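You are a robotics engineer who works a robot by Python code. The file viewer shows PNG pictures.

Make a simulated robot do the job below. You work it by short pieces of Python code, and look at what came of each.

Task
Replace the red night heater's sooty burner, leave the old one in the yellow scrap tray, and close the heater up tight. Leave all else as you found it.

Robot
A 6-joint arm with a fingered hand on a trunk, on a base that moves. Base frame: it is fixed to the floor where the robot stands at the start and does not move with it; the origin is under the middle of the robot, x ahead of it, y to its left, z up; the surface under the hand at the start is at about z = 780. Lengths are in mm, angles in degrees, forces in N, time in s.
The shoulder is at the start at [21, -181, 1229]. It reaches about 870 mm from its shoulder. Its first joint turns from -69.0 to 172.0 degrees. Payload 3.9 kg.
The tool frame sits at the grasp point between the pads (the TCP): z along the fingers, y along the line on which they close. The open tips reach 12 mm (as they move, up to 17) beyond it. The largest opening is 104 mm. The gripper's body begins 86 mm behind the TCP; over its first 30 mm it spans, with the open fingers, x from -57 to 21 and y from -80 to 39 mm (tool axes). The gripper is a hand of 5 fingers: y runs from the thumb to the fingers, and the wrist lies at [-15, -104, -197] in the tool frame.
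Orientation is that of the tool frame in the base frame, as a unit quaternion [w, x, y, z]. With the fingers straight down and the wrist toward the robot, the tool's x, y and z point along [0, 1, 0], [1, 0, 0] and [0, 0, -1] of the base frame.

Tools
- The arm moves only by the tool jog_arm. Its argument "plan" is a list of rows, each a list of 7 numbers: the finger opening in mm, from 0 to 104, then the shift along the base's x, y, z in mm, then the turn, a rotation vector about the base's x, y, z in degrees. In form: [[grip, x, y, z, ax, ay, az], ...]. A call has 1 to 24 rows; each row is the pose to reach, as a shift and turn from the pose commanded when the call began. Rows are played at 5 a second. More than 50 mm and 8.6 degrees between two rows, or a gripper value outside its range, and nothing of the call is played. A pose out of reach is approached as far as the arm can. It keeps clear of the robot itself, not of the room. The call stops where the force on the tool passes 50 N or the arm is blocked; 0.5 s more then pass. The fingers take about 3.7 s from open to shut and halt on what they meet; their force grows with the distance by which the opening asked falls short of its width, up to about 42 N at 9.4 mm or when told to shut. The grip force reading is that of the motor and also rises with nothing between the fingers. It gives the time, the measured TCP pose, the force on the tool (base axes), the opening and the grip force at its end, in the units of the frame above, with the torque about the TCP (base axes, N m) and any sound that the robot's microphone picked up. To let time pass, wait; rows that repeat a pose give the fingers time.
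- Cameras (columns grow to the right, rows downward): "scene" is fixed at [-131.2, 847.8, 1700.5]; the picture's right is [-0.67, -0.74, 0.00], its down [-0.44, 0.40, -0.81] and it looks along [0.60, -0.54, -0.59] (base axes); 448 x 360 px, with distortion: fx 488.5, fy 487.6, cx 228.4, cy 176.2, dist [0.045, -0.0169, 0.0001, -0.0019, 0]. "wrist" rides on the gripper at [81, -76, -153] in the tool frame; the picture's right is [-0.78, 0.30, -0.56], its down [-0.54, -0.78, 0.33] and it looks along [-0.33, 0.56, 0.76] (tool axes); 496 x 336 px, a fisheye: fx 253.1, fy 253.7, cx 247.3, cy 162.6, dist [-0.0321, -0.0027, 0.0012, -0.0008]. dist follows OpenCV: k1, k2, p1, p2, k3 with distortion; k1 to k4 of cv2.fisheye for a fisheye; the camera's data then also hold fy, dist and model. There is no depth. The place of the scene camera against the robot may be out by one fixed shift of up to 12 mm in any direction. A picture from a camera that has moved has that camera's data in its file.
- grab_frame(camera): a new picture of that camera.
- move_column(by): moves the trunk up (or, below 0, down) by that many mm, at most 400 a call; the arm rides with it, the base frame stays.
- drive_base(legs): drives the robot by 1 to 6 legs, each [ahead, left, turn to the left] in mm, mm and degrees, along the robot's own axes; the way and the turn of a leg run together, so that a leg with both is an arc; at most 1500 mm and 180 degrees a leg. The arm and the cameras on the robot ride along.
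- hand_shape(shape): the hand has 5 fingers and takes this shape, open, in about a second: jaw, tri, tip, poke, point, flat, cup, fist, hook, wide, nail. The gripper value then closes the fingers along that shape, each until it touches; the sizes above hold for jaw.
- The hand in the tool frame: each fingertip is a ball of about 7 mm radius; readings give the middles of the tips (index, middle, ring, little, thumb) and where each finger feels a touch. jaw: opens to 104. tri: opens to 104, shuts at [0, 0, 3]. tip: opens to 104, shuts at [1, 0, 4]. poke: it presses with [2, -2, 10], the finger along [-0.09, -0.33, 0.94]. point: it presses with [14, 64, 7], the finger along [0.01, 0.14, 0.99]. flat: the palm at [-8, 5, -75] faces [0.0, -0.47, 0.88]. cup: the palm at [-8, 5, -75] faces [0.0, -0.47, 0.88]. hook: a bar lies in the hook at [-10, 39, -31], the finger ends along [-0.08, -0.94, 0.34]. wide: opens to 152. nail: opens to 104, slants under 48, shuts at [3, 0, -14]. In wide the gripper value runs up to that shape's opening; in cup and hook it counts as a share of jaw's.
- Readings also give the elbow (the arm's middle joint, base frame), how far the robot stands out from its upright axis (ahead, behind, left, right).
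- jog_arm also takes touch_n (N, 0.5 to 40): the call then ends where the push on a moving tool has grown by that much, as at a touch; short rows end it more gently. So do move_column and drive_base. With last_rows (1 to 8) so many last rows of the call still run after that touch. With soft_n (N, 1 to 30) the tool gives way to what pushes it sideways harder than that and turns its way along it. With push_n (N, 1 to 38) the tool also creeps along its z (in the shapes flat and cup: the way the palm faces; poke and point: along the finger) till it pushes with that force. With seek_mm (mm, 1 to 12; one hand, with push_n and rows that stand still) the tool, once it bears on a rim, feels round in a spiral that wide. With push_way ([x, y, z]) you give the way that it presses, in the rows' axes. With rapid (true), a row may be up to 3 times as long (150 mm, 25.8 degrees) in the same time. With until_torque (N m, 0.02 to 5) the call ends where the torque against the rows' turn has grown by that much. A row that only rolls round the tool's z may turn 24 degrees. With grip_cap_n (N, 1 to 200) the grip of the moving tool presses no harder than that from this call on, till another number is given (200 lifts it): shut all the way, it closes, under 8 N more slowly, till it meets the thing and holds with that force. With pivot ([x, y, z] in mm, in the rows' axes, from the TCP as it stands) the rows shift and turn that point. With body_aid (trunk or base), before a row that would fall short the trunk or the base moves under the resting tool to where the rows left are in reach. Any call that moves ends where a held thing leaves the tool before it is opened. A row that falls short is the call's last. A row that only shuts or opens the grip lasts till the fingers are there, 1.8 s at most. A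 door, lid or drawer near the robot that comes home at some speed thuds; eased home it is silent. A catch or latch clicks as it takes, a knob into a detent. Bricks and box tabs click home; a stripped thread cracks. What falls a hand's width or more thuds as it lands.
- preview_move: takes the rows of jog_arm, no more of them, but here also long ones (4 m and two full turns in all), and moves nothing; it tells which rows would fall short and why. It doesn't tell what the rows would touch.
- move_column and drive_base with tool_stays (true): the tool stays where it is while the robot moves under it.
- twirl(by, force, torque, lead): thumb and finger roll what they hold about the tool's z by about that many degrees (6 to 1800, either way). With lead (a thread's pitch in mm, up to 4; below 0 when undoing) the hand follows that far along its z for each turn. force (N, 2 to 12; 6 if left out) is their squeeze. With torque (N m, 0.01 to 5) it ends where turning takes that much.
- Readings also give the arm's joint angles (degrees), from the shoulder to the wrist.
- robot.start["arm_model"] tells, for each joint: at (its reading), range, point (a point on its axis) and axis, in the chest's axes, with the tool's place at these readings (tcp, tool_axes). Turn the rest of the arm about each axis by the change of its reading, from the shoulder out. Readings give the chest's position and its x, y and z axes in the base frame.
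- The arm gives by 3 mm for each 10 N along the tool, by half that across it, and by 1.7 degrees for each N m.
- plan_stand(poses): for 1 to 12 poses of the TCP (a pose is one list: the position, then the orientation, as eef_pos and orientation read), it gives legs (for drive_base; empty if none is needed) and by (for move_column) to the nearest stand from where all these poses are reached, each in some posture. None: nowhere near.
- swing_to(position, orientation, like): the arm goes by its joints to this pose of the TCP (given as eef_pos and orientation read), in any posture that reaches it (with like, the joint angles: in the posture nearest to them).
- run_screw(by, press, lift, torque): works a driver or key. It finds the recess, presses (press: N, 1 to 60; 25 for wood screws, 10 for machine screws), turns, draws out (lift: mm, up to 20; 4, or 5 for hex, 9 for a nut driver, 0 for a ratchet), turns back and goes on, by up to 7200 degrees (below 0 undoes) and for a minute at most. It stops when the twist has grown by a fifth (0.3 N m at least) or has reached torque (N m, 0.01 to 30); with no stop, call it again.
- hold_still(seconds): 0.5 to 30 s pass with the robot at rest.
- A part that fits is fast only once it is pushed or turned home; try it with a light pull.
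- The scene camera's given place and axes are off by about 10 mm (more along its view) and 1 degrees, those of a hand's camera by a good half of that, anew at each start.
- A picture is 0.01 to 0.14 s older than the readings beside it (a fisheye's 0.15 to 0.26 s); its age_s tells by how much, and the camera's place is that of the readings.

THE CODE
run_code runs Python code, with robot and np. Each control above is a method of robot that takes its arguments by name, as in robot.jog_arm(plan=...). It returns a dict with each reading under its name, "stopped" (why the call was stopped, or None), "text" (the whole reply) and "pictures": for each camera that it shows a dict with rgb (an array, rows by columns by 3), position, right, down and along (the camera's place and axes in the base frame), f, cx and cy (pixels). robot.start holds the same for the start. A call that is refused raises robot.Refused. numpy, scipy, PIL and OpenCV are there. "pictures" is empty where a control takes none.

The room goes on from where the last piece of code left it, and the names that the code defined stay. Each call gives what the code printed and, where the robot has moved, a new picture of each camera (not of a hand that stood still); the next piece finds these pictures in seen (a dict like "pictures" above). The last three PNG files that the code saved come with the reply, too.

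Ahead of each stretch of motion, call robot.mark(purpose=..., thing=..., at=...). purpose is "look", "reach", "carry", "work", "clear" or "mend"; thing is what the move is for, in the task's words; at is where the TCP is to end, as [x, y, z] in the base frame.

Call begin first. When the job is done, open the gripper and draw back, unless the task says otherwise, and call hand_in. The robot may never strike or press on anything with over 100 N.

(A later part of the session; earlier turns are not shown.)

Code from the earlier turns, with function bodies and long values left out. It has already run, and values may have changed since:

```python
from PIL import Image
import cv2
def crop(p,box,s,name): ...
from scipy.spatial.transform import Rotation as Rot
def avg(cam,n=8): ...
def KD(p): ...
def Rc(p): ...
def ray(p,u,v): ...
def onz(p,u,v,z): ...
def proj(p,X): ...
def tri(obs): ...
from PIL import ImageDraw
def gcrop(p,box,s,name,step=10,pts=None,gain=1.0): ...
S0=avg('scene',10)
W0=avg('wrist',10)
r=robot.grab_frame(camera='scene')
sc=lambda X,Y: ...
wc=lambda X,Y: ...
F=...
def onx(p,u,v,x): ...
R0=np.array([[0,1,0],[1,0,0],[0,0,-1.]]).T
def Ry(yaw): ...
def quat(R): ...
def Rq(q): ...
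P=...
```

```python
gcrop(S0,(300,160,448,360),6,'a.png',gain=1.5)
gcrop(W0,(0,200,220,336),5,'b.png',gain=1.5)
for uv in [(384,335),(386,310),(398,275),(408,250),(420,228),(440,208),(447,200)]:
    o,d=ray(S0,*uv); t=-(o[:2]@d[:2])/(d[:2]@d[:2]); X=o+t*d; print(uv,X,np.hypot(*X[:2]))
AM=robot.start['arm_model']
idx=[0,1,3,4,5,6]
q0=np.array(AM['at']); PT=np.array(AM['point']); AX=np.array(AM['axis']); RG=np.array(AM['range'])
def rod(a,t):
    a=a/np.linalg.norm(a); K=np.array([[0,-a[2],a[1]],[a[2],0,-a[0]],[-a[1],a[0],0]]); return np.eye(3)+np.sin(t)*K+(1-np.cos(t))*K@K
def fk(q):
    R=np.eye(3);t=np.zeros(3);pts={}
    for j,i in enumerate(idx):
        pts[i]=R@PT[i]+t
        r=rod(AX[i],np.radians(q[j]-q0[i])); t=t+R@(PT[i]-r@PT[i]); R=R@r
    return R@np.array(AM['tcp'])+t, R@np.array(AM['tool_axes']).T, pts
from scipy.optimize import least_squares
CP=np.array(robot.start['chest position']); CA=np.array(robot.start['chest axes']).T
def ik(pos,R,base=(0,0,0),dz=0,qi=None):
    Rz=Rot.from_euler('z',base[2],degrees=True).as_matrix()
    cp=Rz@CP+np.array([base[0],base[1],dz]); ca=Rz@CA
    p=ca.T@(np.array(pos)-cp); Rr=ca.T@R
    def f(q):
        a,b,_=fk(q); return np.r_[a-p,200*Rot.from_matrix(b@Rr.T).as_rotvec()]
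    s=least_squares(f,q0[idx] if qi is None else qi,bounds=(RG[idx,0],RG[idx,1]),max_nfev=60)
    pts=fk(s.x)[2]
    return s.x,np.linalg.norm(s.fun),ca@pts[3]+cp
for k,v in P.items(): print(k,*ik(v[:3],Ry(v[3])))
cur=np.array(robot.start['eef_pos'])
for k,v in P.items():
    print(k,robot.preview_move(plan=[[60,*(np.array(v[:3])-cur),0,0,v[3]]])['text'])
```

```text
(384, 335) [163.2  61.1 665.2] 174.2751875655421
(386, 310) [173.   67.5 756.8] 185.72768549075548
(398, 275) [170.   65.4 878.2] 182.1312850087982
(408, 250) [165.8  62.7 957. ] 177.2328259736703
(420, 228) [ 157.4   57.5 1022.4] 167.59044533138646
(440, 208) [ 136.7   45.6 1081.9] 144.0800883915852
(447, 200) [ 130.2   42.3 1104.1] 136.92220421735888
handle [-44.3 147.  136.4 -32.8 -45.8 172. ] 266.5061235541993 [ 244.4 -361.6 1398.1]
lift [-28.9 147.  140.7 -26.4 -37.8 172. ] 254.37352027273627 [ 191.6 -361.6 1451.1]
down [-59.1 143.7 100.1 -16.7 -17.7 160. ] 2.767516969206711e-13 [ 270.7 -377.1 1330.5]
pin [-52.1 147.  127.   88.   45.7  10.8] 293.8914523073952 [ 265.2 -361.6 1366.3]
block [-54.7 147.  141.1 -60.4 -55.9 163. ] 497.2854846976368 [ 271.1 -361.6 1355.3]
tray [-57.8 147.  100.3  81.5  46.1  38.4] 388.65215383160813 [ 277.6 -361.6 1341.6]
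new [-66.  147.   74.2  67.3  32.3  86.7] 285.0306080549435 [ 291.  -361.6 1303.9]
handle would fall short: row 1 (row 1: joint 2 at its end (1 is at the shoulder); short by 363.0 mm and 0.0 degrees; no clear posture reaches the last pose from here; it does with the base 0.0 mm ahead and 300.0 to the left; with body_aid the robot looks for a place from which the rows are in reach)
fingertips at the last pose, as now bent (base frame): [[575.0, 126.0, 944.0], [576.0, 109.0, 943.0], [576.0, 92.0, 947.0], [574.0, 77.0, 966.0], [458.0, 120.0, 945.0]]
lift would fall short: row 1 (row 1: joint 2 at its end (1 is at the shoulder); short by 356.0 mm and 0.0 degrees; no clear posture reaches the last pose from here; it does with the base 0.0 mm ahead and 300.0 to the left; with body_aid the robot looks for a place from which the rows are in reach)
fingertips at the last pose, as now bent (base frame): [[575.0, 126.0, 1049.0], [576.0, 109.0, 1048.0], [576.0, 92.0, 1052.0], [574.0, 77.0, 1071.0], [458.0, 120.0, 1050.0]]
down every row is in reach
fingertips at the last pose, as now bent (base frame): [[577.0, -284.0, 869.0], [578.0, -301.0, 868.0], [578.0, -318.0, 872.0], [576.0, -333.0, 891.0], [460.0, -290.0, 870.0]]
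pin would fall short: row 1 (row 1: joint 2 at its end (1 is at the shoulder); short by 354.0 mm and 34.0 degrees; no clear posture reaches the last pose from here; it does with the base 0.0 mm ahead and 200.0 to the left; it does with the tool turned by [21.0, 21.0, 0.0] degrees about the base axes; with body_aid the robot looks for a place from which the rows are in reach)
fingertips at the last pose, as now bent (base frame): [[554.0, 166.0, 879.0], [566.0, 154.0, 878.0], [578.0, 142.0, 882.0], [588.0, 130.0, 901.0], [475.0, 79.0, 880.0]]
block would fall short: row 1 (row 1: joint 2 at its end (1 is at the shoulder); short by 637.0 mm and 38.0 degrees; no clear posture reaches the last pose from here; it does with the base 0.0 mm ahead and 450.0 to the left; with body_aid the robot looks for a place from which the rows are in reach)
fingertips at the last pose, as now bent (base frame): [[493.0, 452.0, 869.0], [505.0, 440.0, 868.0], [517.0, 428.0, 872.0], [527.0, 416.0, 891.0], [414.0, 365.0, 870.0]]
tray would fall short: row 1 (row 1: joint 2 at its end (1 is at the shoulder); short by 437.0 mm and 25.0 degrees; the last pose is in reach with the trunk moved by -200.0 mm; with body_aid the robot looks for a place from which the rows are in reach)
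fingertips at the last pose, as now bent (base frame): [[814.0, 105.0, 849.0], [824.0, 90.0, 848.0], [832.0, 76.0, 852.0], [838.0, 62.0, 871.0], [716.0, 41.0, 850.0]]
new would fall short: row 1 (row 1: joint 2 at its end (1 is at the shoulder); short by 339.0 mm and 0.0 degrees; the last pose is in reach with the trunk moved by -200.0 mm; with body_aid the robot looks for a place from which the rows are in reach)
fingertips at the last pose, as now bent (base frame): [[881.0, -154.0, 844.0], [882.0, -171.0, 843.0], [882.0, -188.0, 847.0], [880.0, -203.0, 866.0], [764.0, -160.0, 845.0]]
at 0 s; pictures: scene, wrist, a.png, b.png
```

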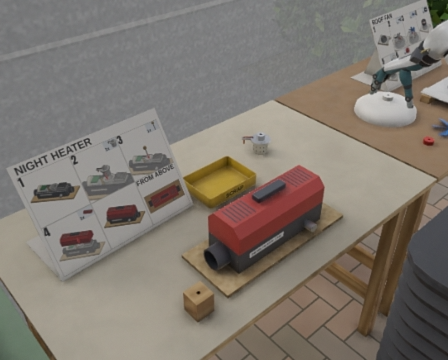

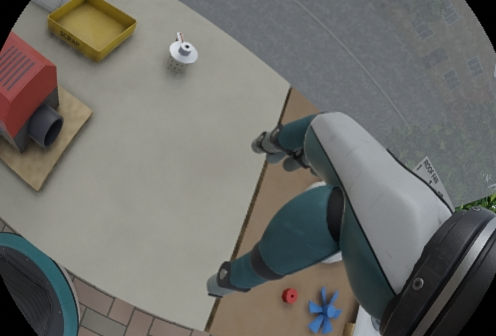

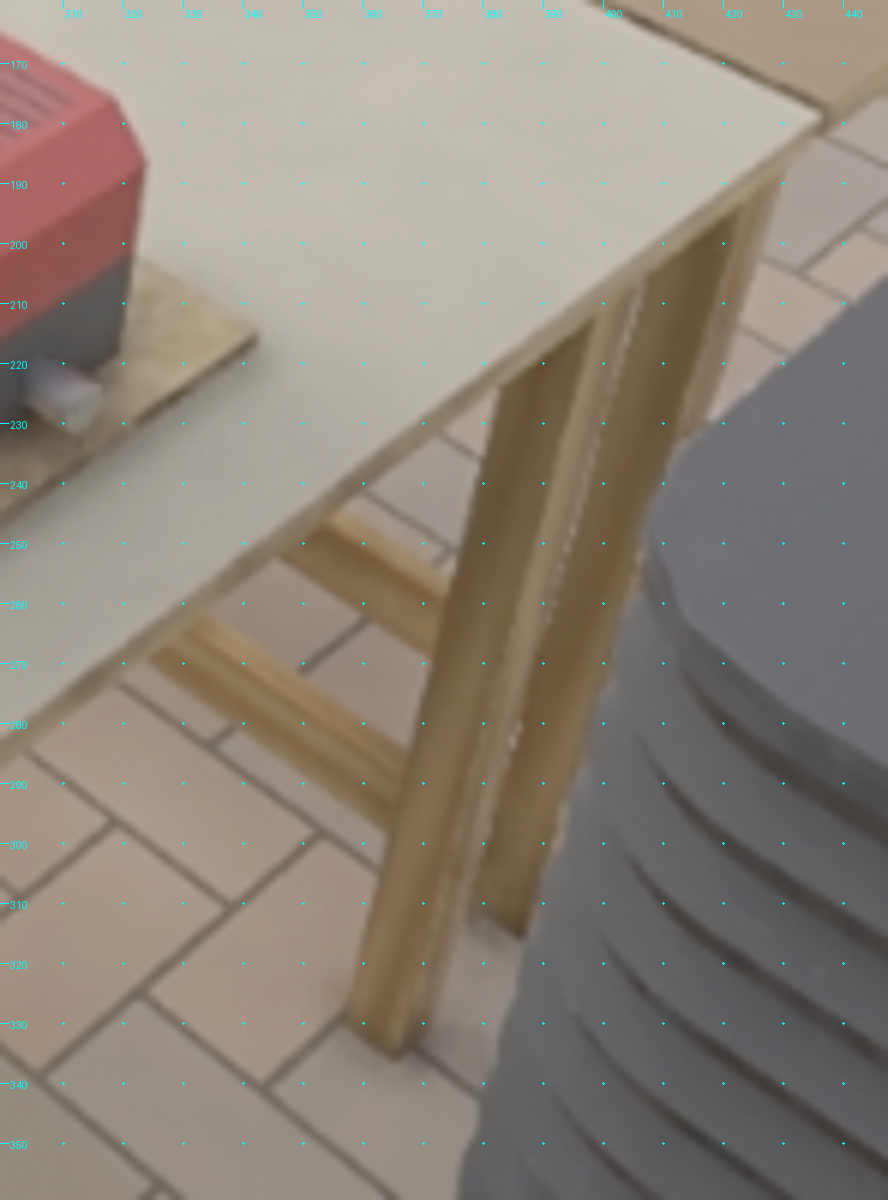

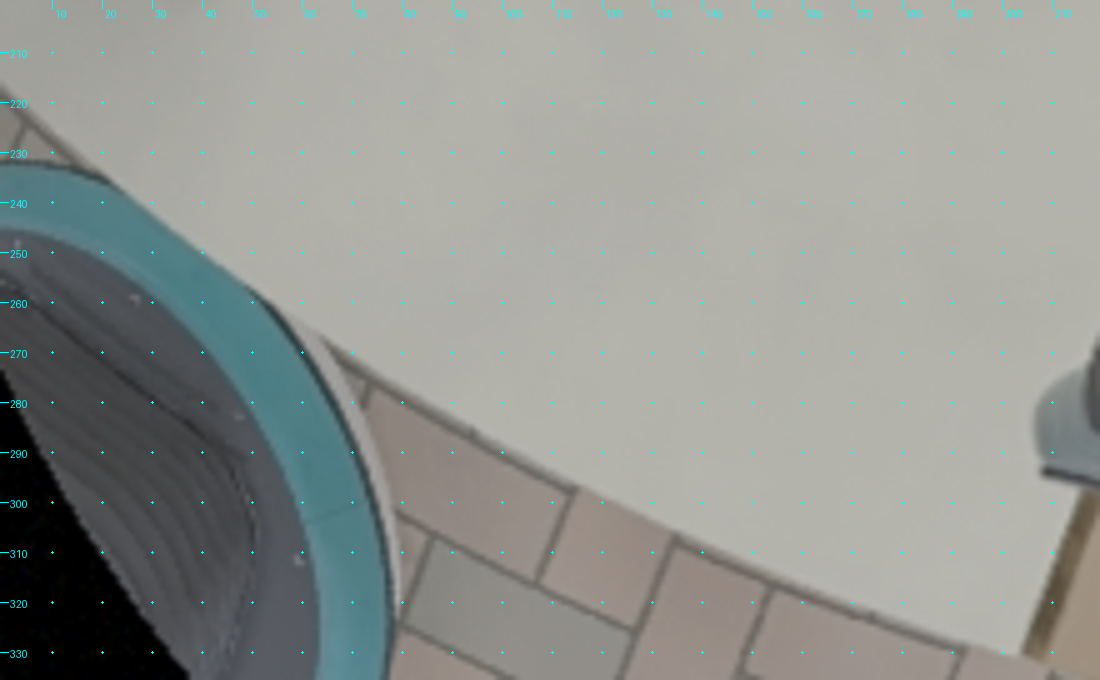

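```python
print('leg',onz(S0,366,335,0),onz(S0,358,329,0))
AXn=AX/np.maximum(np.linalg.norm(AX,axis=1,keepdims=True),1e-9)
def fkv(Q):
    n=len(Q);R=np.tile(np.eye(3),(n,1,1));t=np.zeros((n,3));ps=[];axs=[]
    for j,i in enumerate(idx):
        ps.append(R@PT[i]+t);axs.append(R@AXn[i])
        a=AXn[i];K=np.array([[0,-a[2],a[1]],[a[2],0,-a[0]],[-a[1],a[0],0]]);th=np.radians(Q[:,j]-q0[i])[:,None,None]
        r=np.eye(3)+np.sin(th)*K+(1-np.cos(th))*(K@K)
        t=t+np.einsum('nij,nj->ni',R,PT[i]-r@PT[i]);R=R@r
    return R@np.array(AM['tcp'])+t,R@np.array(AM['tool_axes']).T,np.stack(ps,1),np.stack(axs,1)
LO,HI=RG[idx,0],RG[idx,1]
def ikv(p,Rr,Q,it=40):
    Q=Q.copy()
    for k in range(it):
        a,b,ps,axs=fkv(Q)
        e=np.c_[p-a,200*Rot.from_matrix(Rr@b.transpose(0,2,1)).as_rotvec()]
        J=np.concatenate([np.cross(axs,a[:,None]-ps),200*axs],2).transpose(0,2,1)
        dq=np.degrees(np.linalg.solve(J.transpose(0,2,1)@J+100*np.eye(6),(J.transpose(0,2,1)@e[:,:,None]))[:,:,0])
        dq*=np.minimum(1,20/np.maximum(np.abs(dq).max(1,keepdims=True),1e-9))
        Q=np.clip(Q+dq,LO,HI)
    return Q,np.linalg.norm(e,axis=1),ps
def tochest(pos,R,base,dz):
    Rz=Rot.from_euler('z',base[2],degrees=True).as_matrix()
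    cp=Rz@CP+np.array([base[0],base[1],dz]); ca=Rz@CA
    return ca.T@(np.array(pos)-cp),ca.T@R,cp,ca
rng=np.random.default_rng(0)
def allsol(pos,R,base=(0,0,0),dz=0):
    p,Rr,cp,ca=tochest(pos,R,base,dz)
    Q,e,ps=ikv(p,Rr,rng.uniform(LO,HI,(150,6)),60); out=[]
    for q,x in zip(Q[e<1],ps[e<1]):
        if not any(np.abs(q-o[0]).max()<5 for o in out): out.append((q,ca@x[2]+cp))
    return out
print('start',allsol(cur,R0))
for b,dz in [((0,0,0),0),((0,300,0),0),((120,300,0),-100)]:
    print(b,dz)
    for k,v in P.items(): print('  ',k,allsol(v[:3],Ry(v[3]),b,dz))
xs=np.arange(250,800,50);ys=np.arange(200,-801,-50)
for yaw in (-40,0,45):
  for z in (860,960,1060):
    L=[tochest((x,y,z),Ry(yaw),(0,0,0),0) for x in xs for y in ys]
    Q,e,_=ikv(np.array([l[0] for l in L]),np.array([l[1] for l in L]),np.tile(q0[idx],(len(L),1)),60)
    print('yaw',yaw,'z',z,' y from 200 to -800')
    for x,row,qq in list(zip(xs,e.reshape(len(xs),-1),Q.reshape(len(xs),-1,6)))[::-1]: print(x,''.join('.' if v>1 else ('s' if abs(q[4])<12 else '#') for v,q in zip(row,qq)))
```

```text
leg [ 400.9 -390.1    0. ] [ 439.6 -389.9   -0. ]
start [(array([  36.3,   50.3,  108. , -129.1,   98.4, -166.1]), array([ 164.7, -436.1, 1070.6])), (array([ -20.5,  134.7,  105.7,  -73.4,   21.9, -149. ]), array([ 139.9, -416.5, 1432.4])), (array([-18.3, 128.5, 127.8,  58.6, -29.4,  78.3]), array([ 122.7, -440.4, 1411.5]))]
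(0, 0, 0) 0
   handle []
   lift []
   down [(array([-59.1, 143.7, 100.1, -16.7, -17.7, 160. ]), array([ 270.7, -377.1, 1330.5])), (array([ 18.6,  13.1, 106.4,  12.2, -85.2,   3.7]), array([ 140.6, -256.2,  928.1]))]
   pin []
   block []
   tray []
   new []
(0, 300, 0) 0
   handle [(array([ 27.3, -11.2, 111.5, -11.1, -99. ,  -4.1]), array([185.8, 182.8, 947.4]))]
   lift [(array([  41.6,  -11.6,  113.2,  -12.8, -114.9,   -5. ]), array([250.1, 185.1, 997. ]))]
   down [(array([ 31.3,  48. ,  63.6,  54.2, -65.2, -21.3]), array([ 155.3, -127.5, 1050.2])), (array([  35.4,   52.8,   39. , -112.2,   59.2,  133.9]), array([ 155.3, -145.3, 1077.6]))]
   pin [(array([ 25.4,   5.5, 104.3,  31. , -97.7, -33.4]), array([178.3,  86.8, 937.8])), (array([  26.4,   22.1,   88.5, -132.6,   85.4,  138.6]), array([174.2,  -6. , 961.5]))]
   block []
   tray []
   new []
(120, 300, 0) -100
   handle []
   lift []
   down []
   pin [(array([-34.5, 129.3, 132.6,  11.4,  -7.8,  85.6]), array([ 291.7, -137.5, 1279. ])), (array([  19.7,   39.7,  118.8, -116.3,   92.9,  162.7]), array([246.1, -92.9, 895.1])), (array([-34.9, 131.6, 124.8, -26. ,  -0.1, 124.6]), array([ 299. , -128.7, 1286.2])), (array([  18.3,   15.7,  138.4,   45.9, -115. ,  -10.7]), array([258.1,  28.7, 831.2]))]
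   block []
   tray [(array([  51. ,   19.8,   60.7, -143. ,   81.3,  142.3]), array([395.2,   6.4, 945.7])), (array([ 49.8,   7.1,  74.3,  24.4, -89.4, -27. ]), array([404.1,  77.4, 929.3]))]
   new []
yaw -40 z 860  y from 200 to -800
750 .....................
700 .....................
650 .....................
600 .....................
550 ............###......
500 ...........#####s....
450 ...........######s##.
400 ..........#####..###.
350 ..........###......##
300 ...........#........#
250 .....................
yaw -40 z 960  y from 200 to -800
750 .....................
700 .....................
650 .....................
600 .............###.....
550 ............######...
500 ...........########..
450 ..........##########.
400 ..........###......#.
350 ....................#
300 .....................
250 .....................
yaw -40 z 1060  y from 200 to -800
750 .....................
700 .....................
650 .....................
600 ..............###....
550 ............######...
500 ...........########..
450 ...........####..###.
400 ...........##......##
350 .....................
300 .....................
250 .....................
yaw 0 z 860  y from 200 to -800
750 .....................
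700 .....................
650 .....................
600 .....................
550 .............s.......
500 ..........##...s.....
450 .........####ss####..
400 ........#####....##..
350 ........###.......##.
300 .........#.........#.
250 ...................#.
yaw 0 z 960  y from 200 to -800
750 .....................
700 .....................
650 ............#........
600 ............s.#......
550 ..........ssss.......
500 .........#######.....
450 .........####...##...
400 ........###.......#..
350 ...................#.
300 .....................
250 ....................#
yaw 0 z 1060  y from 200 to -800
750 .....................
700 .....................
650 .....................
600 .....................
550 ..........#####......
500 .........########....
450 .........###.....#...
400 ..................#..
350 ...................#.
300 .....................
250 ....................#
yaw 45 z 860  y from 200 to -800
750 .....................
700 .....................
650 .....................
600 .....................
550 .....................
500 ..........###........
450 ..........####.......
400 .............####....
350 .......##s#....###...
300 .......##........#...
250 ..................#..
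yaw 45 z 960  y from 200 to -800
750 .....................
700 .....................
650 .....................
600 ...........##........
550 ..........####.......
500 .........s#..........
450 .........s......#....
400 ........s##....###...
350 .......#.........#...
300 ..................#..
250 ..................#..
yaw 45 z 1060  y from 200 to -800
750 .....................
700 .....................
650 .....................
600 ..........####.......
550 .........##..........
500 ........#............
450 ...........####......
400 .......ss#......##...
350 .................#...
300 ..................#..
250 .....................
at 0 s; pictures: none, as the robot has not moved
```

```python
QA=np.array([30,25,90,30,-85,-20.]);QB=np.array([30,35,90,-130,85,150.])
xs=np.arange(300,800,50);ys=np.arange(200,-801,-50)
for nm,qi in (('A',QA),('B',QB)):
 for yaw in (-40,0,45):
  blocks=[]
  for z in (760,860,960,1060):
    L=[tochest((x,y,z),Ry(yaw),(0,0,0),0) for x in xs for y in ys]
    Q,e,_=ikv(np.array([l[0] for l in L]),np.array([l[1] for l in L]),np.tile(qi,(len(L),1)),60)
    blocks.append([''.join('.' if v>1 else ('-' if q[1]<0 else str(min(9,int(q[1]/10)))) for v,q in zip(row,qq)) for row,qq in list(zip(e.reshape(len(xs),-1),Q.reshape(len(xs),-1,6)))[::-1]])
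  print(nm,'yaw',yaw,'z 760,860,960,1060; y 200..-800')
  for i,x in enumerate(xs[::-1]): print(x,' | '.join(b[i] for b in blocks))
```

```text
A yaw -40 z 760,860,960,1060; y 200..-800
750 ..................... | ..................... | ..................... | .........-...........
700 ..................... | ......----000........ | .....-----0011....... | ......----0011.......
650 .....-----001........ | ......----00112...... | ......----001122..... | ......----001122.....
600 ......----001122..... | .......---0011223.... | .......---0012233.... | .......---00122333...
550 .......---0011223.... | .......---00122333... | ........--001233444.. | ........--011233444..
500 .......---00122333... | ........--012234444.. | ........--012344555.. | ........-....344555..
450 ........--011233444.. | ........--0123455555. | .........-0134577665. | .............56..765.
400 ........--012344555.. | .........-01346..766. | .........-024......96 | ............6......99
350 .........-0124556655. | .........-024......7. | .........-.3........8 | .....................
300 .........-01346..766. | .........-03........7 | ..................... | .....................
A yaw 0 z 760,860,960,1060; y 200..-800
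750 ..................... | ..................... | .....----00.......... | .....----00..........
700 ......---0........... | ....-----0011........ | .....----0011........ | .....----00112.......
650 ....-----0011........ | .....----001122...... | .....----001222...... | ......---001222......
600 .....----001222...... | ......---0112233..... | ......---0112333..... | ......---01123333....
550 ......---0112233..... | ......---01223344.... | .......--01233444.... | .......--012344444...
500 ......---01223344.... | .......--012344554... | .......--013455555... | ...........3456655...
450 .......--012344444... | .......--0234566655.. | ........-0246...876.. | ...........5.....76..
400 .......--013445555... | ........-0247....76.. | ........-14.......8.. | ..........5.......86.
350 .......--0234667765.. | ........-13.......86. | ...................7. | ...................9.
300 ........-0246...876.. | ...................7. | ..................... | .....................
A yaw 45 z 760,860,960,1060; y 200..-800
750 ..................... | ..................... | ..................... | .....................
700 ..................... | .....---............. | ...-----00........... | ...-----00...........
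650 ....----00........... | ...-----0111......... | ....----01122........ | ....----01122........
600 ...-----0112......... | ....----011222....... | ....----012233....... | ....----012233.......
550 ....----011223....... | .....---0122333...... | .....---0123344...... | .........123344......
500 .....---0122333...... | .....---02234444..... | ......--12344555..... | .........2344555.....
450 .....---01234444..... | ......--123455555.... | ........134566665.... | .........35667665....
400 ......--12344555..... | ......--135677766.... | ........247....876... | ........35......76...
350 ......--124566665.... | ......--248....976... | .................7... | .................8...
300 ......--135688876.... | .................7... | ..................7.. | .....................
B yaw -40 z 760,860,960,1060; y 200..-800
750 ..................... | ..................... | ..................... | .....................
700 ..................... | ..................... | ..................... | .....................
650 ..................... | ..................... | ..................... | .....................
600 ..................... | ..................... | ..................... | .....................
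550 ..................... | ..................... | ..................... | .....................
500 .................4... | ..................5.. | ..................... | .....................
450 ..................5.. | ..................... | ...................6. | ...................6.
400 ..................5.. | ...................6. | ....................6 | ....................6
350 ...................5. | ...................76 | ....................7 | ....................8
300 ...................6. | ....................7 | ..................... | .....................
B yaw 0 z 760,860,960,1060; y 200..-800
750 ..................... | ..................... | ..................... | .....................
700 ..................... | .........112......... | ..........222........ | ..........222........
650 .........1122........ | ..........2233....... | ..........22333...... | ..........22333......
600 .........12233....... | ...........33344..... | ............3444..... | ............4444.....
550 ...........33334..... | ............44444.... | .............5555.... | .............5555....
500 ............44444.... | .............55555... | ..............6665... | ..............6666...
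450 .............5555.... | ..............6665... | ...............8766.. | ................776..
400 .............56555... | ................766.. | ..................7.. | ..................7..
350 ..............7665... | ..................7.. | ...................9. | ...................9.
300 ................766.. | ...................6. | ..................... | .....................
B yaw 45 z 760,860,960,1060; y 200..-800
750 ..................... | ..................... | ..................... | .....................
700 ..................... | ......0.............. | ...--00111........... | ...--00111...........
650 ....-0001............ | ...--001112.......... | ...--0011222......... | ...--0011222.........
600 ...--0011222......... | ....-00112233........ | ....-001223333....... | ....-001223333.......
550 ....-00112233........ | ....-001223334....... | ....-0012333444...... | ....-0012334444......
500 ....-001223334....... | ....-0112334444...... | ....-01223445555..... | .....01223445555.....
450 ....-0012334444...... | ....-01233455555..... | ....-012345566665.... | .......2345566666....
400 ....-01223444555..... | .....012345666665.... | .....0134568...76.... | .......3457....776...
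350 ....-012344555555.... | .....013457....766... | .....0235........7... | .................9...
300 ....-012455666665.... | .....0246........6... | ......2.............. | ..................9..
at 0 s; pictures: none, as the robot has not moved
```

```python
PP={'handle':(518,122,935,0),'lift':(518,122,1030,0),'downhi':(600,-290,1000,0),'down':(600,-290,862,0),'pin':(518,122,865,40),'pinhi':(518,122,985,40),'block':(457,406,870,50),'blockhi':(457,406,970,50),'tray':(760,70,845,25),'new':(824,-160,840,-10),'newhi':(824,-160,930,-10)}
Rs={k:Ry(v[3]) for k,v in PP.items()}
res=[]
stands=[(bx,by,h,dz) for bx in (-40,-20,0,20,40,70) for by in (-160,-120,-80,-40,0,50) for h in (40,50,60,70) for dz in (-80,-40,0,40)]
L=[tochest(v[:3],Rs[k],s[:3],s[3]) for s in stands for k,v in PP.items()]
Q,e,ps=ikv(np.array([l[0] for l in L]),np.array([l[1] for l in L]),np.tile(QA,(len(L),1)),50)
Q=Q.reshape(len(stands),-1,6);e=e.reshape(len(stands),-1)
mg=np.minimum(Q-LO,HI-Q); mg[:,:,2]=np.minimum(mg[:,:,2],Q[:,:,2]-20)
m=np.where(e<1,mg.min(2),-e)
o=np.argsort(-m.min(1))
print(list(PP))
for i in o[:15]: print(stands[i],m[i])
print(Q[o[0]])
```

```text
['handle', 'lift', 'downhi', 'down', 'pin', 'pinhi', 'block', 'blockhi', 'tray', 'new', 'newhi']
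(-40, -160, 40, -40) [  2.3   2.1 -43.4 -19.5  10.1   9.2 -90.  -90.5 -27.9 -20.4  -1.9]
(-40, -160, 40, 0) [  2.8   2.  -57.2  33.4  10.7   9.3 -89.9 -90.5 -37.5 -32.1 -13.2]
(-40, -160, 40, 40) [  3.5   2.2 -55.4  38.9  11.3   9.6 -90.8 -90.1 -49.4 -46.5 -18. ]
(-40, -160, 40, -80) [  2.1   2.5 -54.  -48.3   9.6   9.3 -90.3 -90.9 -20.5 -19.6 -11.4]
(-40, -120, 40, -40) [   4.6    4.5 -101.6  -88.7   13.7   11.7  -54.1  -51.1  -11.5  -13.6
    3.2]
(-40, -120, 40, -80) [   4.4    4.9  -92.2 -102.1   13.4    6.8  -48.1  -51.1   -1.6   -1.8
    6.7]
(-40, -120, 40, 0) [   5.     4.4 -102.6  -46.1   14.2   13.1  -53.1  -49.8  -22.4  -25.8
  -10.9]
(-20, -160, 40, 40) [   0.9   -6.7  -69.1   34.7    8.9    6.8 -101.8 -106.1  -33.9  -26.4
    1.6]
(70, -160, 50, 40) [ -26.7  -42.8 -106.5  -95.3    6.4    3.1  -51.8  -92.7   35.8   46.1
   32.7]
(-20, -160, 40, -80) [  -8.    -2.8  -59.5  -64.8    6.8    6.3 -107.2 -106.3   -1.6    9.6
   17.9]
(-20, -160, 40, 0) [   0.1   -8.3  -62.4   29.3    8.1    6.4 -103.5 -107.9  -21.8  -18.1
   11.3]
(-20, -160, 40, -40) [  -5.3   -6.9  -52.4  -39.1    7.4    6.3 -105.3 -108.2  -10.1   -3.2
   15.9]
(-40, -120, 40, 40) [   5.7    4.5 -108.4   39.    14.7   13.4  -53.3  -51.1  -34.6  -40.5
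  -12.4]
(-20, -120, 40, -40) [   1.6    1.5 -111.9 -109.5   10.9   10.   -66.3  -86.8    8.7    9.2
   22.2]
(40, -160, 50, 40) [   2.4    0.9 -113.2  -91.9   11.7    9.5  -14.1  -45.6   33.8   40.1
   36.7]
[[  44.9  -20.7   77.1  -42.9  -92.1   37.9]
 [  55.5  -20.9   77.6  -42.8 -102.3   33.4]
 [   6.4   77.   120.9   49.2  -89.2   67.1]
 [ -13.9   69.4  114.6   31.7  -69.1   70.4]
 [  36.   -12.9   85.8  -13.   -82.6    0.9]
 [  47.9  -13.8   90.3  -13.8  -98.8   -0.1]
 [  77.2  -23.     2.   -22.8  -42.8   26.8]
 [  87.1  -23.     2.   -16.9  -51.8   24.3]
 [  77.6    6.9    2.    -4.6  -39.8   10.7]
 [  64.1   22.2   22.    -9.5  -52.9   35.2]
 [  79.9   23.     8.2  -15.   -54.2   34.1]]
at 0 s; pictures: none, as the robot has not moved
```

```python
import time
def margins(stands,poses,dzs):
    # returns [stand,dz,pose]
    ps_=np.array([v[:3] for v in poses],float);Rr=np.array([Ry(v[3]) for v in poses])
    A=[];B=[]
    for s in stands:
        Rz=Rot.from_euler('z',s[2],degrees=True).as_matrix(); ca=Rz@CA
        for dz in dzs:
            cp=Rz@CP+np.array([s[0],s[1],dz]); A.append((ps_-cp)@ca);B.append(ca.T@Rr)
    A=np.concatenate(A);B=np.concatenate(B)
    Q,e,_=ikv(A,B,np.tile(QA,(len(A),1)),18)
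    mg=np.minimum(Q-LO,HI-Q); mg[:,2]=np.minimum(mg[:,2],Q[:,2]-15); mg[:,1]=np.minimum(mg[:,1],85-Q[:,1])
    m=np.where(e<1,mg.min(1),-e)
    return m.reshape(len(stands),len(dzs),len(poses)),Q.reshape(len(stands),len(dzs),len(poses),6)
T={'cover':[[(518,122,935,0),(518,122,1025,0)]],
 'down':[[(x,-310,990,w),(x,-310,862,w)] for x in (560,640,700) for w in (0,-20)],
 'pin':[[(518,122,865,w),(518,122,985,w)] for w in (25,45)],
 'block':[[(457,406,870,w),(457,406,970,w)] for w in (45,65)],
 'tray':[[(755,70,845,25),(755,70,930,25)]],
 'new':[[(824,-160,840,w),(824,-160,930,w)] for w in (-5,-20)]}
poses=[p for v in T.values() for g in v for p in g]
stands=[(bx,by,h) for bx in (-60,-30,0,30,60) for by in (-120,-80,-40,0,50,100) for h in (35,45,55,65)]
dzs=(-60,0,60)
t=time.time();m,Q=margins(stands,poses,dzs);print(time.time()-t)
m2=m.reshape(len(stands),len(dzs),-1,2).min(3); i=0;M=[];I=[]
for k,v in T.items(): M.append(m2[:,:,i:i+len(v)].max(2));I.append(m2[:,:,i:i+len(v)].argmax(2)); i+=len(v)
M=np.stack(M,2);I=np.stack(I,2); sc_=M.min(2)
for f in np.argsort(-sc_.ravel())[:15]:
    a,b=np.unravel_index(f,sc_.shape); print(stands[a],dzs[b],M[a,b],I[a,b])
```

```text
0.6833212375640869
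(-60, -120, 45) -60 [  5.4 -16.1   9.3  -4.6  -4.4 -17.5] [0 5 0 0 0 0]
(-60, -120, 45) 0 [ 11.5 -10.9  16.9 -18.2 -22.8 -35. ] [0 5 0 1 0 0]
(-60, 0, 35) -60 [  1.7  21.7   3.7 -26.5  12.8 -37.1] [0 5 0 1 0 0]
(-60, -40, 35) -60 [  5.5  24.5   7.7 -39.   -5.2 -36.3] [0 5 0 1 0 0]
(-30, -120, 45) 60 [  9.1 -42.8  20.7 -25.4 -15.7 -25.7] [0 5 1 1 0 0]
(-60, 50, 35) -60 [-18.  -11.5   1.4  -3.6  24.6 -43.2] [0 4 1 1 0 0]
(-30, 100, 35) 0 [-15.7 -43.9  14.5 -18.5  39.  -35.1] [0 4 1 1 0 1]
(-60, -80, 35) -60 [  4.4  27.4   9.2 -44.1 -20.5 -34.9] [0 4 0 1 0 0]
(-60, -40, 35) 0 [  7.9  29.   14.  -35.5 -23.  -46.3] [0 5 0 1 0 0]
(-30, 50, 35) 60 [ 11.1  -2.6  17.2 -37.7  17.9 -48.1] [0 5 1 1 0 0]
(-30, 50, 35) 0 [  2.3 -42.7   7.1 -49.3  34.  -26.3] [0 5 1 1 0 0]
(-60, 0, 35) 0 [  8.6  22.4  12.1 -22.9  -9.5 -50.1] [0 5 0 1 0 0]
(-60, 50, 35) 0 [  3.9   8.3  10.4   0.    5.9 -52. ] [0 4 1 1 0 0]
(-60, -80, 35) 0 [  4.3  28.   15.3 -40.3 -33.8 -52.1] [0 5 1 1 0 0]
(-60, 100, 35) -60 [-45.7 -14.4   7.6   2.6  30.6 -53. ] [0 4 1 1 0 1]
at 0 s; pictures: none, as the robot has not moved
```

```python
PA=[(518,122,935,0),(518,122,1030,0),(560,-295,1000,0),(560,-295,862,0),(518,122,890,35),(518,122,985,35),(457,406,870,45),(457,406,970,45)]
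PB=[(518,122,865,40),(518,122,960,40),(760,70,845,25),(760,70,930,25),(824,-160,840,-10),(824,-160,930,-10)]
dzs=(-60,-30,0,30)
for nm,pp,st in (('A',PA,[(bx,by,h) for bx in range(-160,41,20) for by in range(0,301,25) for h in (25,30,35,40,45)]),('B',PB,[(bx,by,h) for bx in range(-40,121,20) for by in range(-200,151,25) for h in (25,30,35,40,45)])):
    m,Q=margins(st,pp,dzs); s=m.min(2); print(nm)
    for f in np.argsort(-s.ravel())[:14]:
        a,b=np.unravel_index(f,s.shape); print(st[a],dzs[b],m[a,b])
```

```text
A
(-160, 200, 30) 0 [24.3 11.1 11.2 12.7 37.  24.6 13.7 12.9]
(-160, 200, 30) -30 [19.9  7.3 10.9 21.  33.1 20.6 13.4 12.8]
(-160, 200, 25) -30 [21.3  9.4 24.6 12.7 30.  17.5  7.9  7.1]
(-160, 200, 25) -60 [17.3  6.3 25.3 22.3 26.  13.7  7.6  7. ]
(-140, 225, 25) -30 [18.9  6.2 19.4 18.1 30.3 17.7  8.2  7.2]
(-160, 100, 30) 30 [28.9 17.3  6.4 27.4 37.8 24.4  6.9  5.4]
(-140, 200, 25) 30 [27.8 14.  18.5 15.3 37.1 23.9  7.   5.3]
(-160, 175, 25) 0 [26.  13.5 23.6 22.6 33.6 20.6  6.4  5.1]
(-140, 200, 25) 0 [23.2 10.1 17.2 26.8 32.8 19.8  6.4  5. ]
(-160, 175, 25) -30 [21.8 10.1 23.5 29.3 29.3 16.7  5.9  5. ]
(-160, 175, 25) -60 [17.8  7.1 24.1 27.1 25.2 13.1  5.5  4.9]
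(-140, 200, 25) -30 [18.8  6.4 17.  24.7 28.7 15.9  5.9  4.8]
(-160, 175, 25) 30 [30.4 17.2 24.5  4.6 37.9 24.5  7.   5.4]
(-160, 75, 30) 30 [25.6 18.7  9.  28.9 34.2 24.8  5.7  4.1]
B
(0, -75, 45) 30 [20.9 16.8 36.1 43.3 28.4 43.9]
(0, -100, 45) 30 [17.6 16.7 30.1 40.4 26.2 42.2]
(0, -50, 40) 30 [17.4 16.4 33.  39.3 20.6 38.4]
(20, -75, 45) 30 [17.6 16.  40.9 40.4 39.5 41.1]
(0, 50, 40) 30 [25.  15.4 47.8 41.1 19.9 38.6]
(0, -50, 45) 30 [24.6 15.3 40.9 42.2 29.9 41.5]
(-20, -125, 45) 0 [17.4 16.7 16.  31.4 15.2 32.2]
(0, -25, 40) 30 [21.2 15.1 37.8 42.3 21.8 39.4]
(0, 0, 45) 30 [27.1 14.9 48.4 41.1 30.8 35. ]
(-20, -100, 45) 0 [20.3 14.9 25.2 37.6 18.9 34.7]
(-20, 25, 45) 0 [23.7 14.5 48.  39.4 23.  33.5]
(0, -25, 45) 30 [29.1 14.5 45.  41.4 30.6 38.2]
(0, 25, 45) 30 [24.1 14.3 51.3 41.4 30.2 31.8]
(20, -50, 45) 30 [21.4 14.2 43.8 39.3 40.8 39.3]
at 0 s; pictures: none, as the robot has not moved
```

```python
def rel(pos,R,s):
    Rz=Rot.from_euler('z',s[2],degrees=True).as_matrix()
    return Rz.T@(np.array(pos,float)-[s[0],s[1],0]),Rz.T@R
for s,pp in (((-110,130,36),PA),((-120,110,40),PA),((-130,150,35),PA),((5,10,38),PB)):
    print(s)
    for v in pp:
        p,Rr,cp,ca=tochest(v[:3],Ry(v[3]),s,0); Q,e,ps=ikv(p,Rr,QA[None],60)
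        a,b=rel(v[:3],Ry(v[3]),s); r=robot.plan_stand(poses=[list(a)+quat(b)])
        print('  ',v,Q[0],e.round(0),'elbow',ca@ps[0,2]+cp,r['legs'],r['by'])
```

```text
(-110, 130, 36)
   (518, 122, 935, 0) [ 23.5  19.  107.7  -2.  -98.1  33.2] [0.] elbow [191.7  -8.6 948.3] [] 0.0
   (518, 122, 1030, 0) [  35.5   20.3  110.7   -0.5 -112.4   29.3] [0.] elbow [239.4  17.9 985.8] [] 0.0
   (560, -295, 1000, 0) [  5.6  76.7  96.4  65.9 -73.3  36.8] [229.] elbow [ 238.8 -247.6 1256. ] [[0.0, -75.0, 0.0], [0.0, 0.0, -15.0]] 100.0
   (560, -295, 862, 0) [-43.9  92.6  79.9  85.3 -14.6  33.7] [109.] elbow [ 201.5 -268.  1154. ] [[0.0, -75.0, 0.0], [0.0, 0.0, -15.0]] 0.0
   (518, 122, 890, 35) [ 14.9  33.  107.5  29.6 -80.5  10.4] [0.] elbow [192.6 -97.5 965. ] [] 0.0
   (518, 122, 985, 35) [ 23.6  38.6 113.7  36.3 -93.2  15.3] [0.] elbow [234.  -99.4 998.9] [] 0.0
   (457, 406, 870, 45) [ 36.2 -14.1  78.8  -8.9 -76.2  -5.8] [0.] elbow [132.  180.9 979.4] [] -100.0
   (457, 406, 970, 45) [ 44.1 -15.3  85.3  -9.8 -90.4  -5.9] [0.] elbow [ 153.1  204.8 1011. ] [] 0.0
(-120, 110, 40)
   (518, 122, 935, 0) [ 22.4  23.4 107.3   0.3 -98.1  37.8] [0.] elbow [199.2 -30.6 954.2] [] 0.0
   (518, 122, 1030, 0) [  34.4   24.9  110.4    2.3 -112.2   33.9] [0.] elbow [244.4  -3.3 990.7] [] 0.0
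   (560, -295, 1000, 0) [ -0.4  78.4 102.8  66.1 -73.9  46.2] [284.] elbow [ 257.8 -237.4 1263.7] [[-75.0, -75.0, 0.0], [0.0, 0.0, -15.0]] 0.0
   (560, -295, 862, 0) [-46.   95.9  57.3 144.  -21.1 -21.5] [64.] elbow [ 282.2 -210.1 1237.2] [[0.0, -75.0, 0.0], [0.0, 0.0, -15.0]] 0.0
   (518, 122, 890, 35) [ 12.7  37.6 107.1  30.9 -77.9  15.2] [0.] elbow [ 201.7 -120.3  976.6] [] 0.0
   (518, 122, 985, 35) [ 20.9  44.3 113.4  38.6 -89.7  20.2] [0.] elbow [ 241.3 -125.4 1014.2] [] 0.0
   (457, 406, 870, 45) [ 37.8 -10.   76.7  -7.3 -75.3  -2.4] [0.] elbow [139.6 166.3 981. ] [] -100.0
   (457, 406, 970, 45) [ 45.4 -10.9  83.3  -7.9 -89.6  -2.8] [0.] elbow [ 159.9  189.8 1012.3] [] 0.0
(-130, 150, 35)
   (518, 122, 935, 0) [ 24.8  22.2 104.3   1.8 -95.7  32.9] [0.] elbow [182.3  -5.6 957.6] [] 0.0
   (518, 122, 1030, 0) [  36.4   23.6  107.4    3.6 -109.6   29.5] [0.] elbow [227.4  17.  994.8] [] 0.0
   (560, -295, 1000, 0) [ 11.2  79.9  64.   75.9 -66.9   8.3] [79.] elbow [ 207.5 -238.9 1234.7] [[0.0, -75.0, 0.0], [0.0, 0.0, -15.0]] 0.0
   (560, -295, 862, 0) [-53.5 102.9  56.7 156.8 -16.8 -26.9] [8.] elbow [ 241.  -205.5 1246.2] [[0.0, -150.0, 0.0]] 100.0
   (518, 122, 890, 35) [ 17.1  34.9 103.   32.7 -78.6   7.5] [0.] elbow [180.9 -84.9 974.4] [] 0.0
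   (518, 122, 985, 35) [ 25.5  40.1 109.1  38.8 -90.9  12.1] [0.] elbow [ 218.3  -88.1 1008.4] [] 0.0
   (457, 406, 870, 45) [ 37.4 -11.3  77.7  -5.4 -76.2  -7. ] [0.] elbow [127.6 187.8 980.7] [] -100.0
   (457, 406, 970, 45) [ 45.1 -12.3  84.3  -6.2 -90.4  -6.8] [0.] elbow [ 149.5  210.  1012. ] [] 0.0
(5, 10, 38)
   (518, 122, 865, 40) [ 11.9   0.8 116.7   1.9 -89.2  -1.3] [0.] elbow [203.2 -71.1 907.9] [] 0.0
   (518, 122, 960, 40) [  22.9    0.9  123.6    2.2 -107.1   -0.7] [0.] elbow [250.6 -35.1 929.8] [] 0.0
   (760, 70, 845, 25) [ 41.   19.5  62.3  12.9 -65.2   4.2] [0.] elbow [ 373.8  -72.4 1004.1] [[75.0, 0.0, 0.0]] 0.0
   (760, 70, 930, 25) [ 45.   21.3  71.1  13.7 -77.9   5.2] [0.] elbow [ 390.   -72.3 1022.7] [[75.0, 0.0, 0.0]] 0.0
   (824, -160, 840, -10) [ 42.   36.3  45.   10.7 -57.   28. ] [0.] elbow [ 406.8 -155.1 1042.9] [[75.0, -75.0, 0.0]] 0.0
   (824, -160, 930, -10) [ 43.5  40.4  57.8  13.5 -71.4  27.7] [0.] elbow [ 414.4 -172.5 1059.1] [[75.0, -75.0, 0.0]] 0.0
at 0 s; pictures: scene, wrist
```

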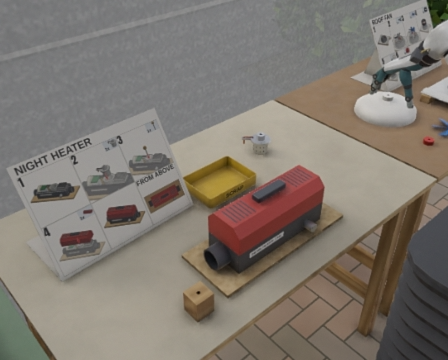

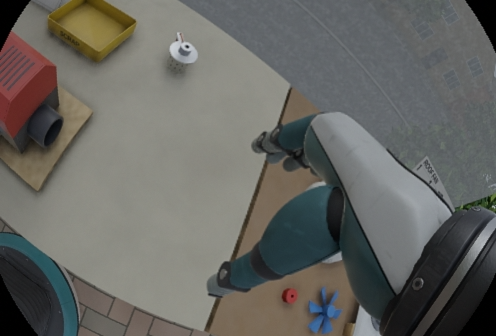

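```python
def chk(s,pp,dz=0):
    print(s,dz)
    for v in pp:
        p,Rr,cp,ca=tochest(v[:3],Ry(v[3]),s,dz); Q,e,ps=ikv(p,Rr,QA[None],60)
        a,b=rel(v[:3],Ry(v[3]),s); a[2]-=dz; r=robot.plan_stand(poses=[list(a)+quat(b)])
        t=robot.preview_move(plan=[[60,*(a-cur),0,0,v[3]-s[2]]])['text'].split('\n')[0]
        print('  ',v,Q[0],e.round(0),r['legs'],r['by'],t[t.find('degrees;')+8:][:150] if 'short' in t else t)
PA=[(518,122,935,0),(518,122,1030,0),(550,-275,1000,-10),(550,-275,862,-10),(518,122,890,35),(457,406,870,45),(457,406,970,45)]
chk((-130,200,28),PA)
chk((-100,220,27),PA)
chk((20,30,33),PB)
chk((60,70,27),PB)
```

```text
(-130, 200, 28) 0
   (518, 122, 935, 0) [ 27.7  18.9 101.7   2.3 -93.7  25.9] [0.] [] 0.0 every row is in reach
   (518, 122, 1030, 0) [  38.9   20.   104.7    3.7 -107.5   23.1] [0.] [] 0.0 every row is in reach
   (550, -275, 1000, -10) [-19.6  99.7  74.4  86.3 -39.9  32.4] [44.] [[-75.0, -150.0, 0.0]] 0.0  the last pose is in reach with the trunk moved by 50.0 mm; with body_aid the robot looks for a place from which the rows are in reach)
   (550, -275, 862, -10) [ -2.3  70.2  67.2  59.3 -43.1  23.4] [0.] [[-75.0, -150.0, 0.0]] 0.0  another posture of the arm reaches the last pose; with body_aid the robot looks for a place from which the rows are in reach)
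   (518, 122, 890, 35) [ 22.2  30.3  99.   33.5 -80.5  -1.7] [0.] [] 0.0  another posture of the arm reaches the last pose; with body_aid the robot looks for a place from which the rows are in reach)
   (457, 406, 870, 45) [ 36.1 -14.5  79.9  -4.5 -77.9 -13.3] [0.] [] -100.0  another posture of the arm reaches the last pose; with body_aid the robot looks for a place from which the rows are in reach)
   (457, 406, 970, 45) [ 44.  -15.8  86.3  -5.6 -92.1 -12.3] [0.] [] 0.0  another posture of the arm reaches the last pose; with body_aid the robot looks for a place from which the rows are in reach)
(-100, 220, 27) 0
   (518, 122, 935, 0) [ 22.5  21.1 109.4   4.7 -96.1  27.6] [0.] [] 0.0 every row is in reach
   (518, 122, 1030, 0) [  34.6   22.6  112.6    7.2 -110.8   25.4] [0.] [] 0.0 every row is in reach
   (550, -275, 1000, -10) [-10.5  93.4  81.4  79.9 -49.3  32.6] [95.] [[0.0, -75.0, 0.0], [0.0, 0.0, -15.0]] 0.0  the last pose is in reach with the trunk moved by 100.0 mm; with body_aid the robot looks for a place from which the rows are in reach)
   (550, -275, 862, -10) [-32.1  87.3  73.2  72.3 -22.8  38.1] [0.] [[-75.0, -150.0, 0.0]] 0.0  another posture of the arm reaches the last pose; with body_aid the robot looks for a place from which the rows are in reach)
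   (518, 122, 890, 35) [ 15.8  34.4 106.4  36.6 -79.7   2.1] [0.] [] 0.0  another posture of the arm reaches the last pose; with body_aid the robot looks for a place from which the rows are in reach)
   (457, 406, 870, 45) [ 30.6 -17.2  88.8  -6.4 -81.5 -15.8] [0.] [[0.0, 75.0, 0.0]] 0.0  no clear posture reaches the last pose from here; it does with the base 71.0 mm ahead and 71.0 to the left; it does with the tool turned by [7.0, 13.
   (457, 406, 970, 45) [ 39.3 -18.9  94.9  -8.2 -96.1 -15. ] [0.] [[0.0, 75.0, 0.0]] 0.0  no clear posture reaches the last pose from here; it does with the base 71.0 mm ahead and 71.0 to the left; it does with the tool turned by [-5.0, 14
(20, 30, 33) 0
   (518, 122, 865, 40) [ 11.8  -5.6 117.6  -0.8 -90.3  -8.2] [0.] [] -100.0  the last pose is in reach with the trunk moved by -50.0 mm; with body_aid the robot looks for a place from which the rows are in reach)
   (518, 122, 960, 40) [  23.1   -6.6  124.2   -2.3 -108.1   -8.1] [0.] [] 0.0  another posture of the arm reaches the last pose; with body_aid the robot looks for a place from which the rows are in reach)
   (760, 70, 845, 25) [ 41.2  15.   64.   11.1 -66.5   1.4] [0.] [[75.0, 0.0, 0.0]] 0.0  another posture of the arm reaches the last pose; with body_aid the robot looks for a place from which the rows are in reach)
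   (760, 70, 930, 25) [ 45.5  16.4  72.6  11.7 -79.2   2.4] [0.] [[75.0, 0.0, 0.0]] 0.0  another posture of the arm reaches the last pose; with body_aid the robot looks for a place from which the rows are in reach)
   (824, -160, 840, -10) [ 43.7  32.2  46.    8.7 -57.7  25.4] [0.] [[75.0, -75.0, 0.0]] 0.0  another posture of the arm reaches the last pose; with body_aid the robot looks for a place from which the rows are in reach)
   (824, -160, 930, -10) [ 45.7  35.6  58.3  11.  -72.1  24.7] [0.] [[75.0, -75.0, 0.0]] 0.0 every row is in reach
(60, 70, 27) 0
   (518, 122, 865, 40) [  7.2 -13.2 123.9  -3.5 -92.7 -17.4] [0.] [] 100.0  the last pose is in reach with the trunk moved by -100.0 mm; with body_aid the robot looks for a place from which the rows are in reach)
   (518, 122, 960, 40) [  19.9  -15.6  130.3   -7.5 -111.4  -18.2] [0.] [[0.0, 75.0, 0.0]] 0.0  the last pose is in reach with the trunk moved by -50.0 mm; with body_aid the robot looks for a place from which the rows are in reach)
   (760, 70, 845, 25) [ 35.8  11.3  74.7  10.6 -71.4  -1.1] [0.] [] -100.0  another posture of the arm reaches the last pose; with body_aid the robot looks for a place from which the rows are in reach)
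   (760, 70, 930, 25) [ 40.9  12.4  82.5  11.2 -84.2   0.1] [0.] [] -100.0  another posture of the arm reaches the last pose; with body_aid the robot looks for a place from which the rows are in reach)
   (824, -160, 840, -10) [ 38.   30.3  57.4  10.2 -62.2  23.9] [0.] [] -200.0  another posture of the arm reaches the last pose; with body_aid the robot looks for a place from which the rows are in reach)
   (824, -160, 930, -10) [ 41.5  33.7  67.8  12.5 -75.8  23.4] [0.] [[75.0, 0.0, 0.0]] 0.0 every row is in reach
at 0 s; pictures: scene, wrist
```

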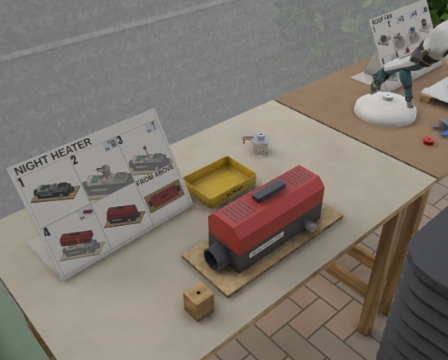

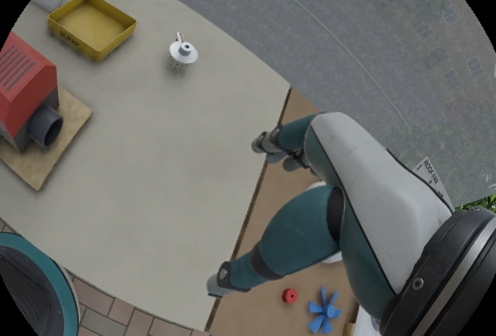

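```python
SC=(-85,150,18)
chk(SC,[(518,122,935,0),(518,122,1030,0),(530,-280,1010,0),(530,-280,862,0)])
pre,Rpre=rel((518,122,1030),Ry(0),SC); print(pre)
sol=allsol(pre,Rpre); print(sol)
qg=[s[0] for s in sol if s[0][1]<60 and s[0][4]<0][0]
for t in np.linspace(0,1,11):
    q=q0[idx]*(1-t)+qg*t; a,b,pts=fk(q); print(CA@a+CP,(CA@b)[:,2],CA@pts[3]+CP)
print(robot.preview_move(plan=[[60,*(pre-cur),0,0,-18]]))
# track straight line
q=q0[idx][None].copy()
for t in np.linspace(0,1,21):
    p,Rr,cp,ca=tochest(cur*(1-t)+pre*t,Ry(-18*t),(0,0,0),0); q,e,_=ikv(p,Rr,q,40); print(round(t,2),q[0],e)
```

```text
(-85, 150, 18) 0
   (518, 122, 935, 0) [ 32.4  -8.5  98.  -19.2 -92.   13. ] [0.] [] 0.0  another posture of the arm reaches the last pose; with body_aid the robot looks for a place from which the rows are in reach)
   (518, 122, 1030, 0) [  43.4   -8.9  100.4  -20.3 -105.1    9.9] [0.] [] 0.0  another posture of the arm reaches the last pose; with body_aid the robot looks for a place from which the rows are in reach)
   (530, -280, 1010, 0) [ -6.1  91.9  95.4  74.2 -48.8  30.1] [19.] [[-75.0, -75.0, 0.0]] 0.0  the last pose is in reach with the trunk moved by 50.0 mm; with body_aid the robot looks for a place from which the rows are in reach)
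   (530, -280, 862, 0) [  2.5  61.7  85.4  51.2 -52.3  17.8] [0.] [[0.0, -75.0, 0.0]] 0.0 every row is in reach
[ 564.8 -213.  1030. ]
[(array([  43.4,   -8.9,  100.4,  -20.3, -105.1,    9.9]), array([ 259.3, -130.5, 1002.4]))]
[ 480.4 -308.5 1068.1] [ 0. -0. -1.] [ 122.8 -437.6 1415.4]
[ 501.8 -361.2 1097.9] [ 0.2 -0.1 -1. ] [  85.8 -480.2 1359.9]
[ 513.6 -412.7 1116. ] [ 0.3 -0.1 -0.9] [  60.9 -505.6 1291.3]
[ 518.6 -457.  1119.4] [ 0.4 -0.2 -0.9] [  51.3 -512.2 1215.9]
[ 520.9 -487.9 1107.9] [ 0.4 -0.2 -0.9] [  58.4 -499.6 1140.7]
[ 524.6 -499.5 1084.3] [ 0.4 -0.2 -0.9] [  80.9 -468.7 1073. ]
[ 532.3 -487.3 1054.9] [ 0.3 -0.2 -0.9] [ 115.4 -421.1 1019. ]
[ 544.3 -449.7 1027.5] [ 0.3 -0.2 -0.9] [ 156.9 -359.7  983.5]
[ 557.5 -388.  1010.5] [ 0.2 -0.1 -1. ] [ 199.  -288.   969.1]
[ 566.6 -306.7 1010.3] [ 0.1 -0.1 -1. ] [ 235.2 -210.1  976.1]
[ 564.8 -213.  1030. ] [-0.  0. -1.] [ 259.3 -130.5 1002.4]
{'stopped': None, 'text': 'would fall short: row 1 (row 1: joint 2 at its end (1 is at the shoulder); short by 78.0 mm and 10.0 degrees; another posture of the arm reaches the last pose; with body_aid the robot looks for a place from which the rows are in reach)\nfingertips at the last pose, as now bent (base frame): [[621.0, -225.0, 1029.0], [616.0, -241.0, 1028.0], [611.0, -258.0, 1032.0], [605.0, -271.0, 1051.0], [508.0, -194.0, 1030.0]]', 'would fall short': 'row 1 (row 1: joint 2 at its end (1 is at the shoulder); short by 78.0 mm and 10.0 degrees; another posture of the arm reaches the last pose; with body_aid the robot looks for a place from which the rows are in reach)', 'fingertips at the last pose, as now bent (base frame)': [[621.0, -225.0, 1029.0], [616.0, -241.0, 1028.0], [611.0, -258.0, 1032.0], [605.0, -271.0, 1051.0], [508.0, -194.0, 1030.0]], 'pictures': {}}
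0.0 [-18.3 128.5 127.8  58.6 -29.4  78.3] [0.]
0.05 [-19.8 130.8 127.4  56.5 -28.2  82.6] [0.]
0.1 [-21.2 133.  126.9  54.6 -27.2  86.8] [0.]
0.15 [-22.5 135.3 126.3  52.8 -26.3  90.9] [0.]
0.2 [-23.7 137.4 125.7  51.1 -25.5  94.9] [0.]
0.25 [-24.9 139.6 125.1  49.5 -24.7  98.8] [0.]
0.3 [-26.  141.7 124.5  48.2 -24.1 102.5] [0.]
0.35 [-27.  143.8 123.8  47.  -23.4 106.1] [0.]
0.4 [-28.  145.8 123.2  45.9 -22.9 109.5] [0.]
0.45 [-29.  147.  122.5  45.1 -22.4 112.8] [3.6]
0.5 [-29.9 147.  121.8  44.4 -21.9 116. ] [12.3]
0.55 [-30.8 147.  121.1  43.8 -21.4 119. ] [21.]
0.6 [-31.7 147.  120.4  43.3 -21.  121.9] [29.8]
0.65 [-32.6 147.  119.7  43.  -20.7 124.7] [38.7]
0.7 [-33.4 147.  119.   42.8 -20.4 127.3] [47.8]
0.75 [-34.2 147.  118.4  42.8 -20.1 129.9] [57.]
0.8 [-35.  147.  117.7  42.8 -19.8 132.3] [66.3]
0.85 [-35.8 147.  117.1  43.  -19.6 134.5] [75.8]
0.9 [-36.6 147.  116.5  43.3 -19.3 136.7] [85.4]
0.95 [-37.4 147.  115.9  43.8 -19.2 138.7] [95.1]
1.0 [-38.1 147.  115.3  44.3 -19.  140.7] [105.]
at 0 s; pictures: scene, wrist
```

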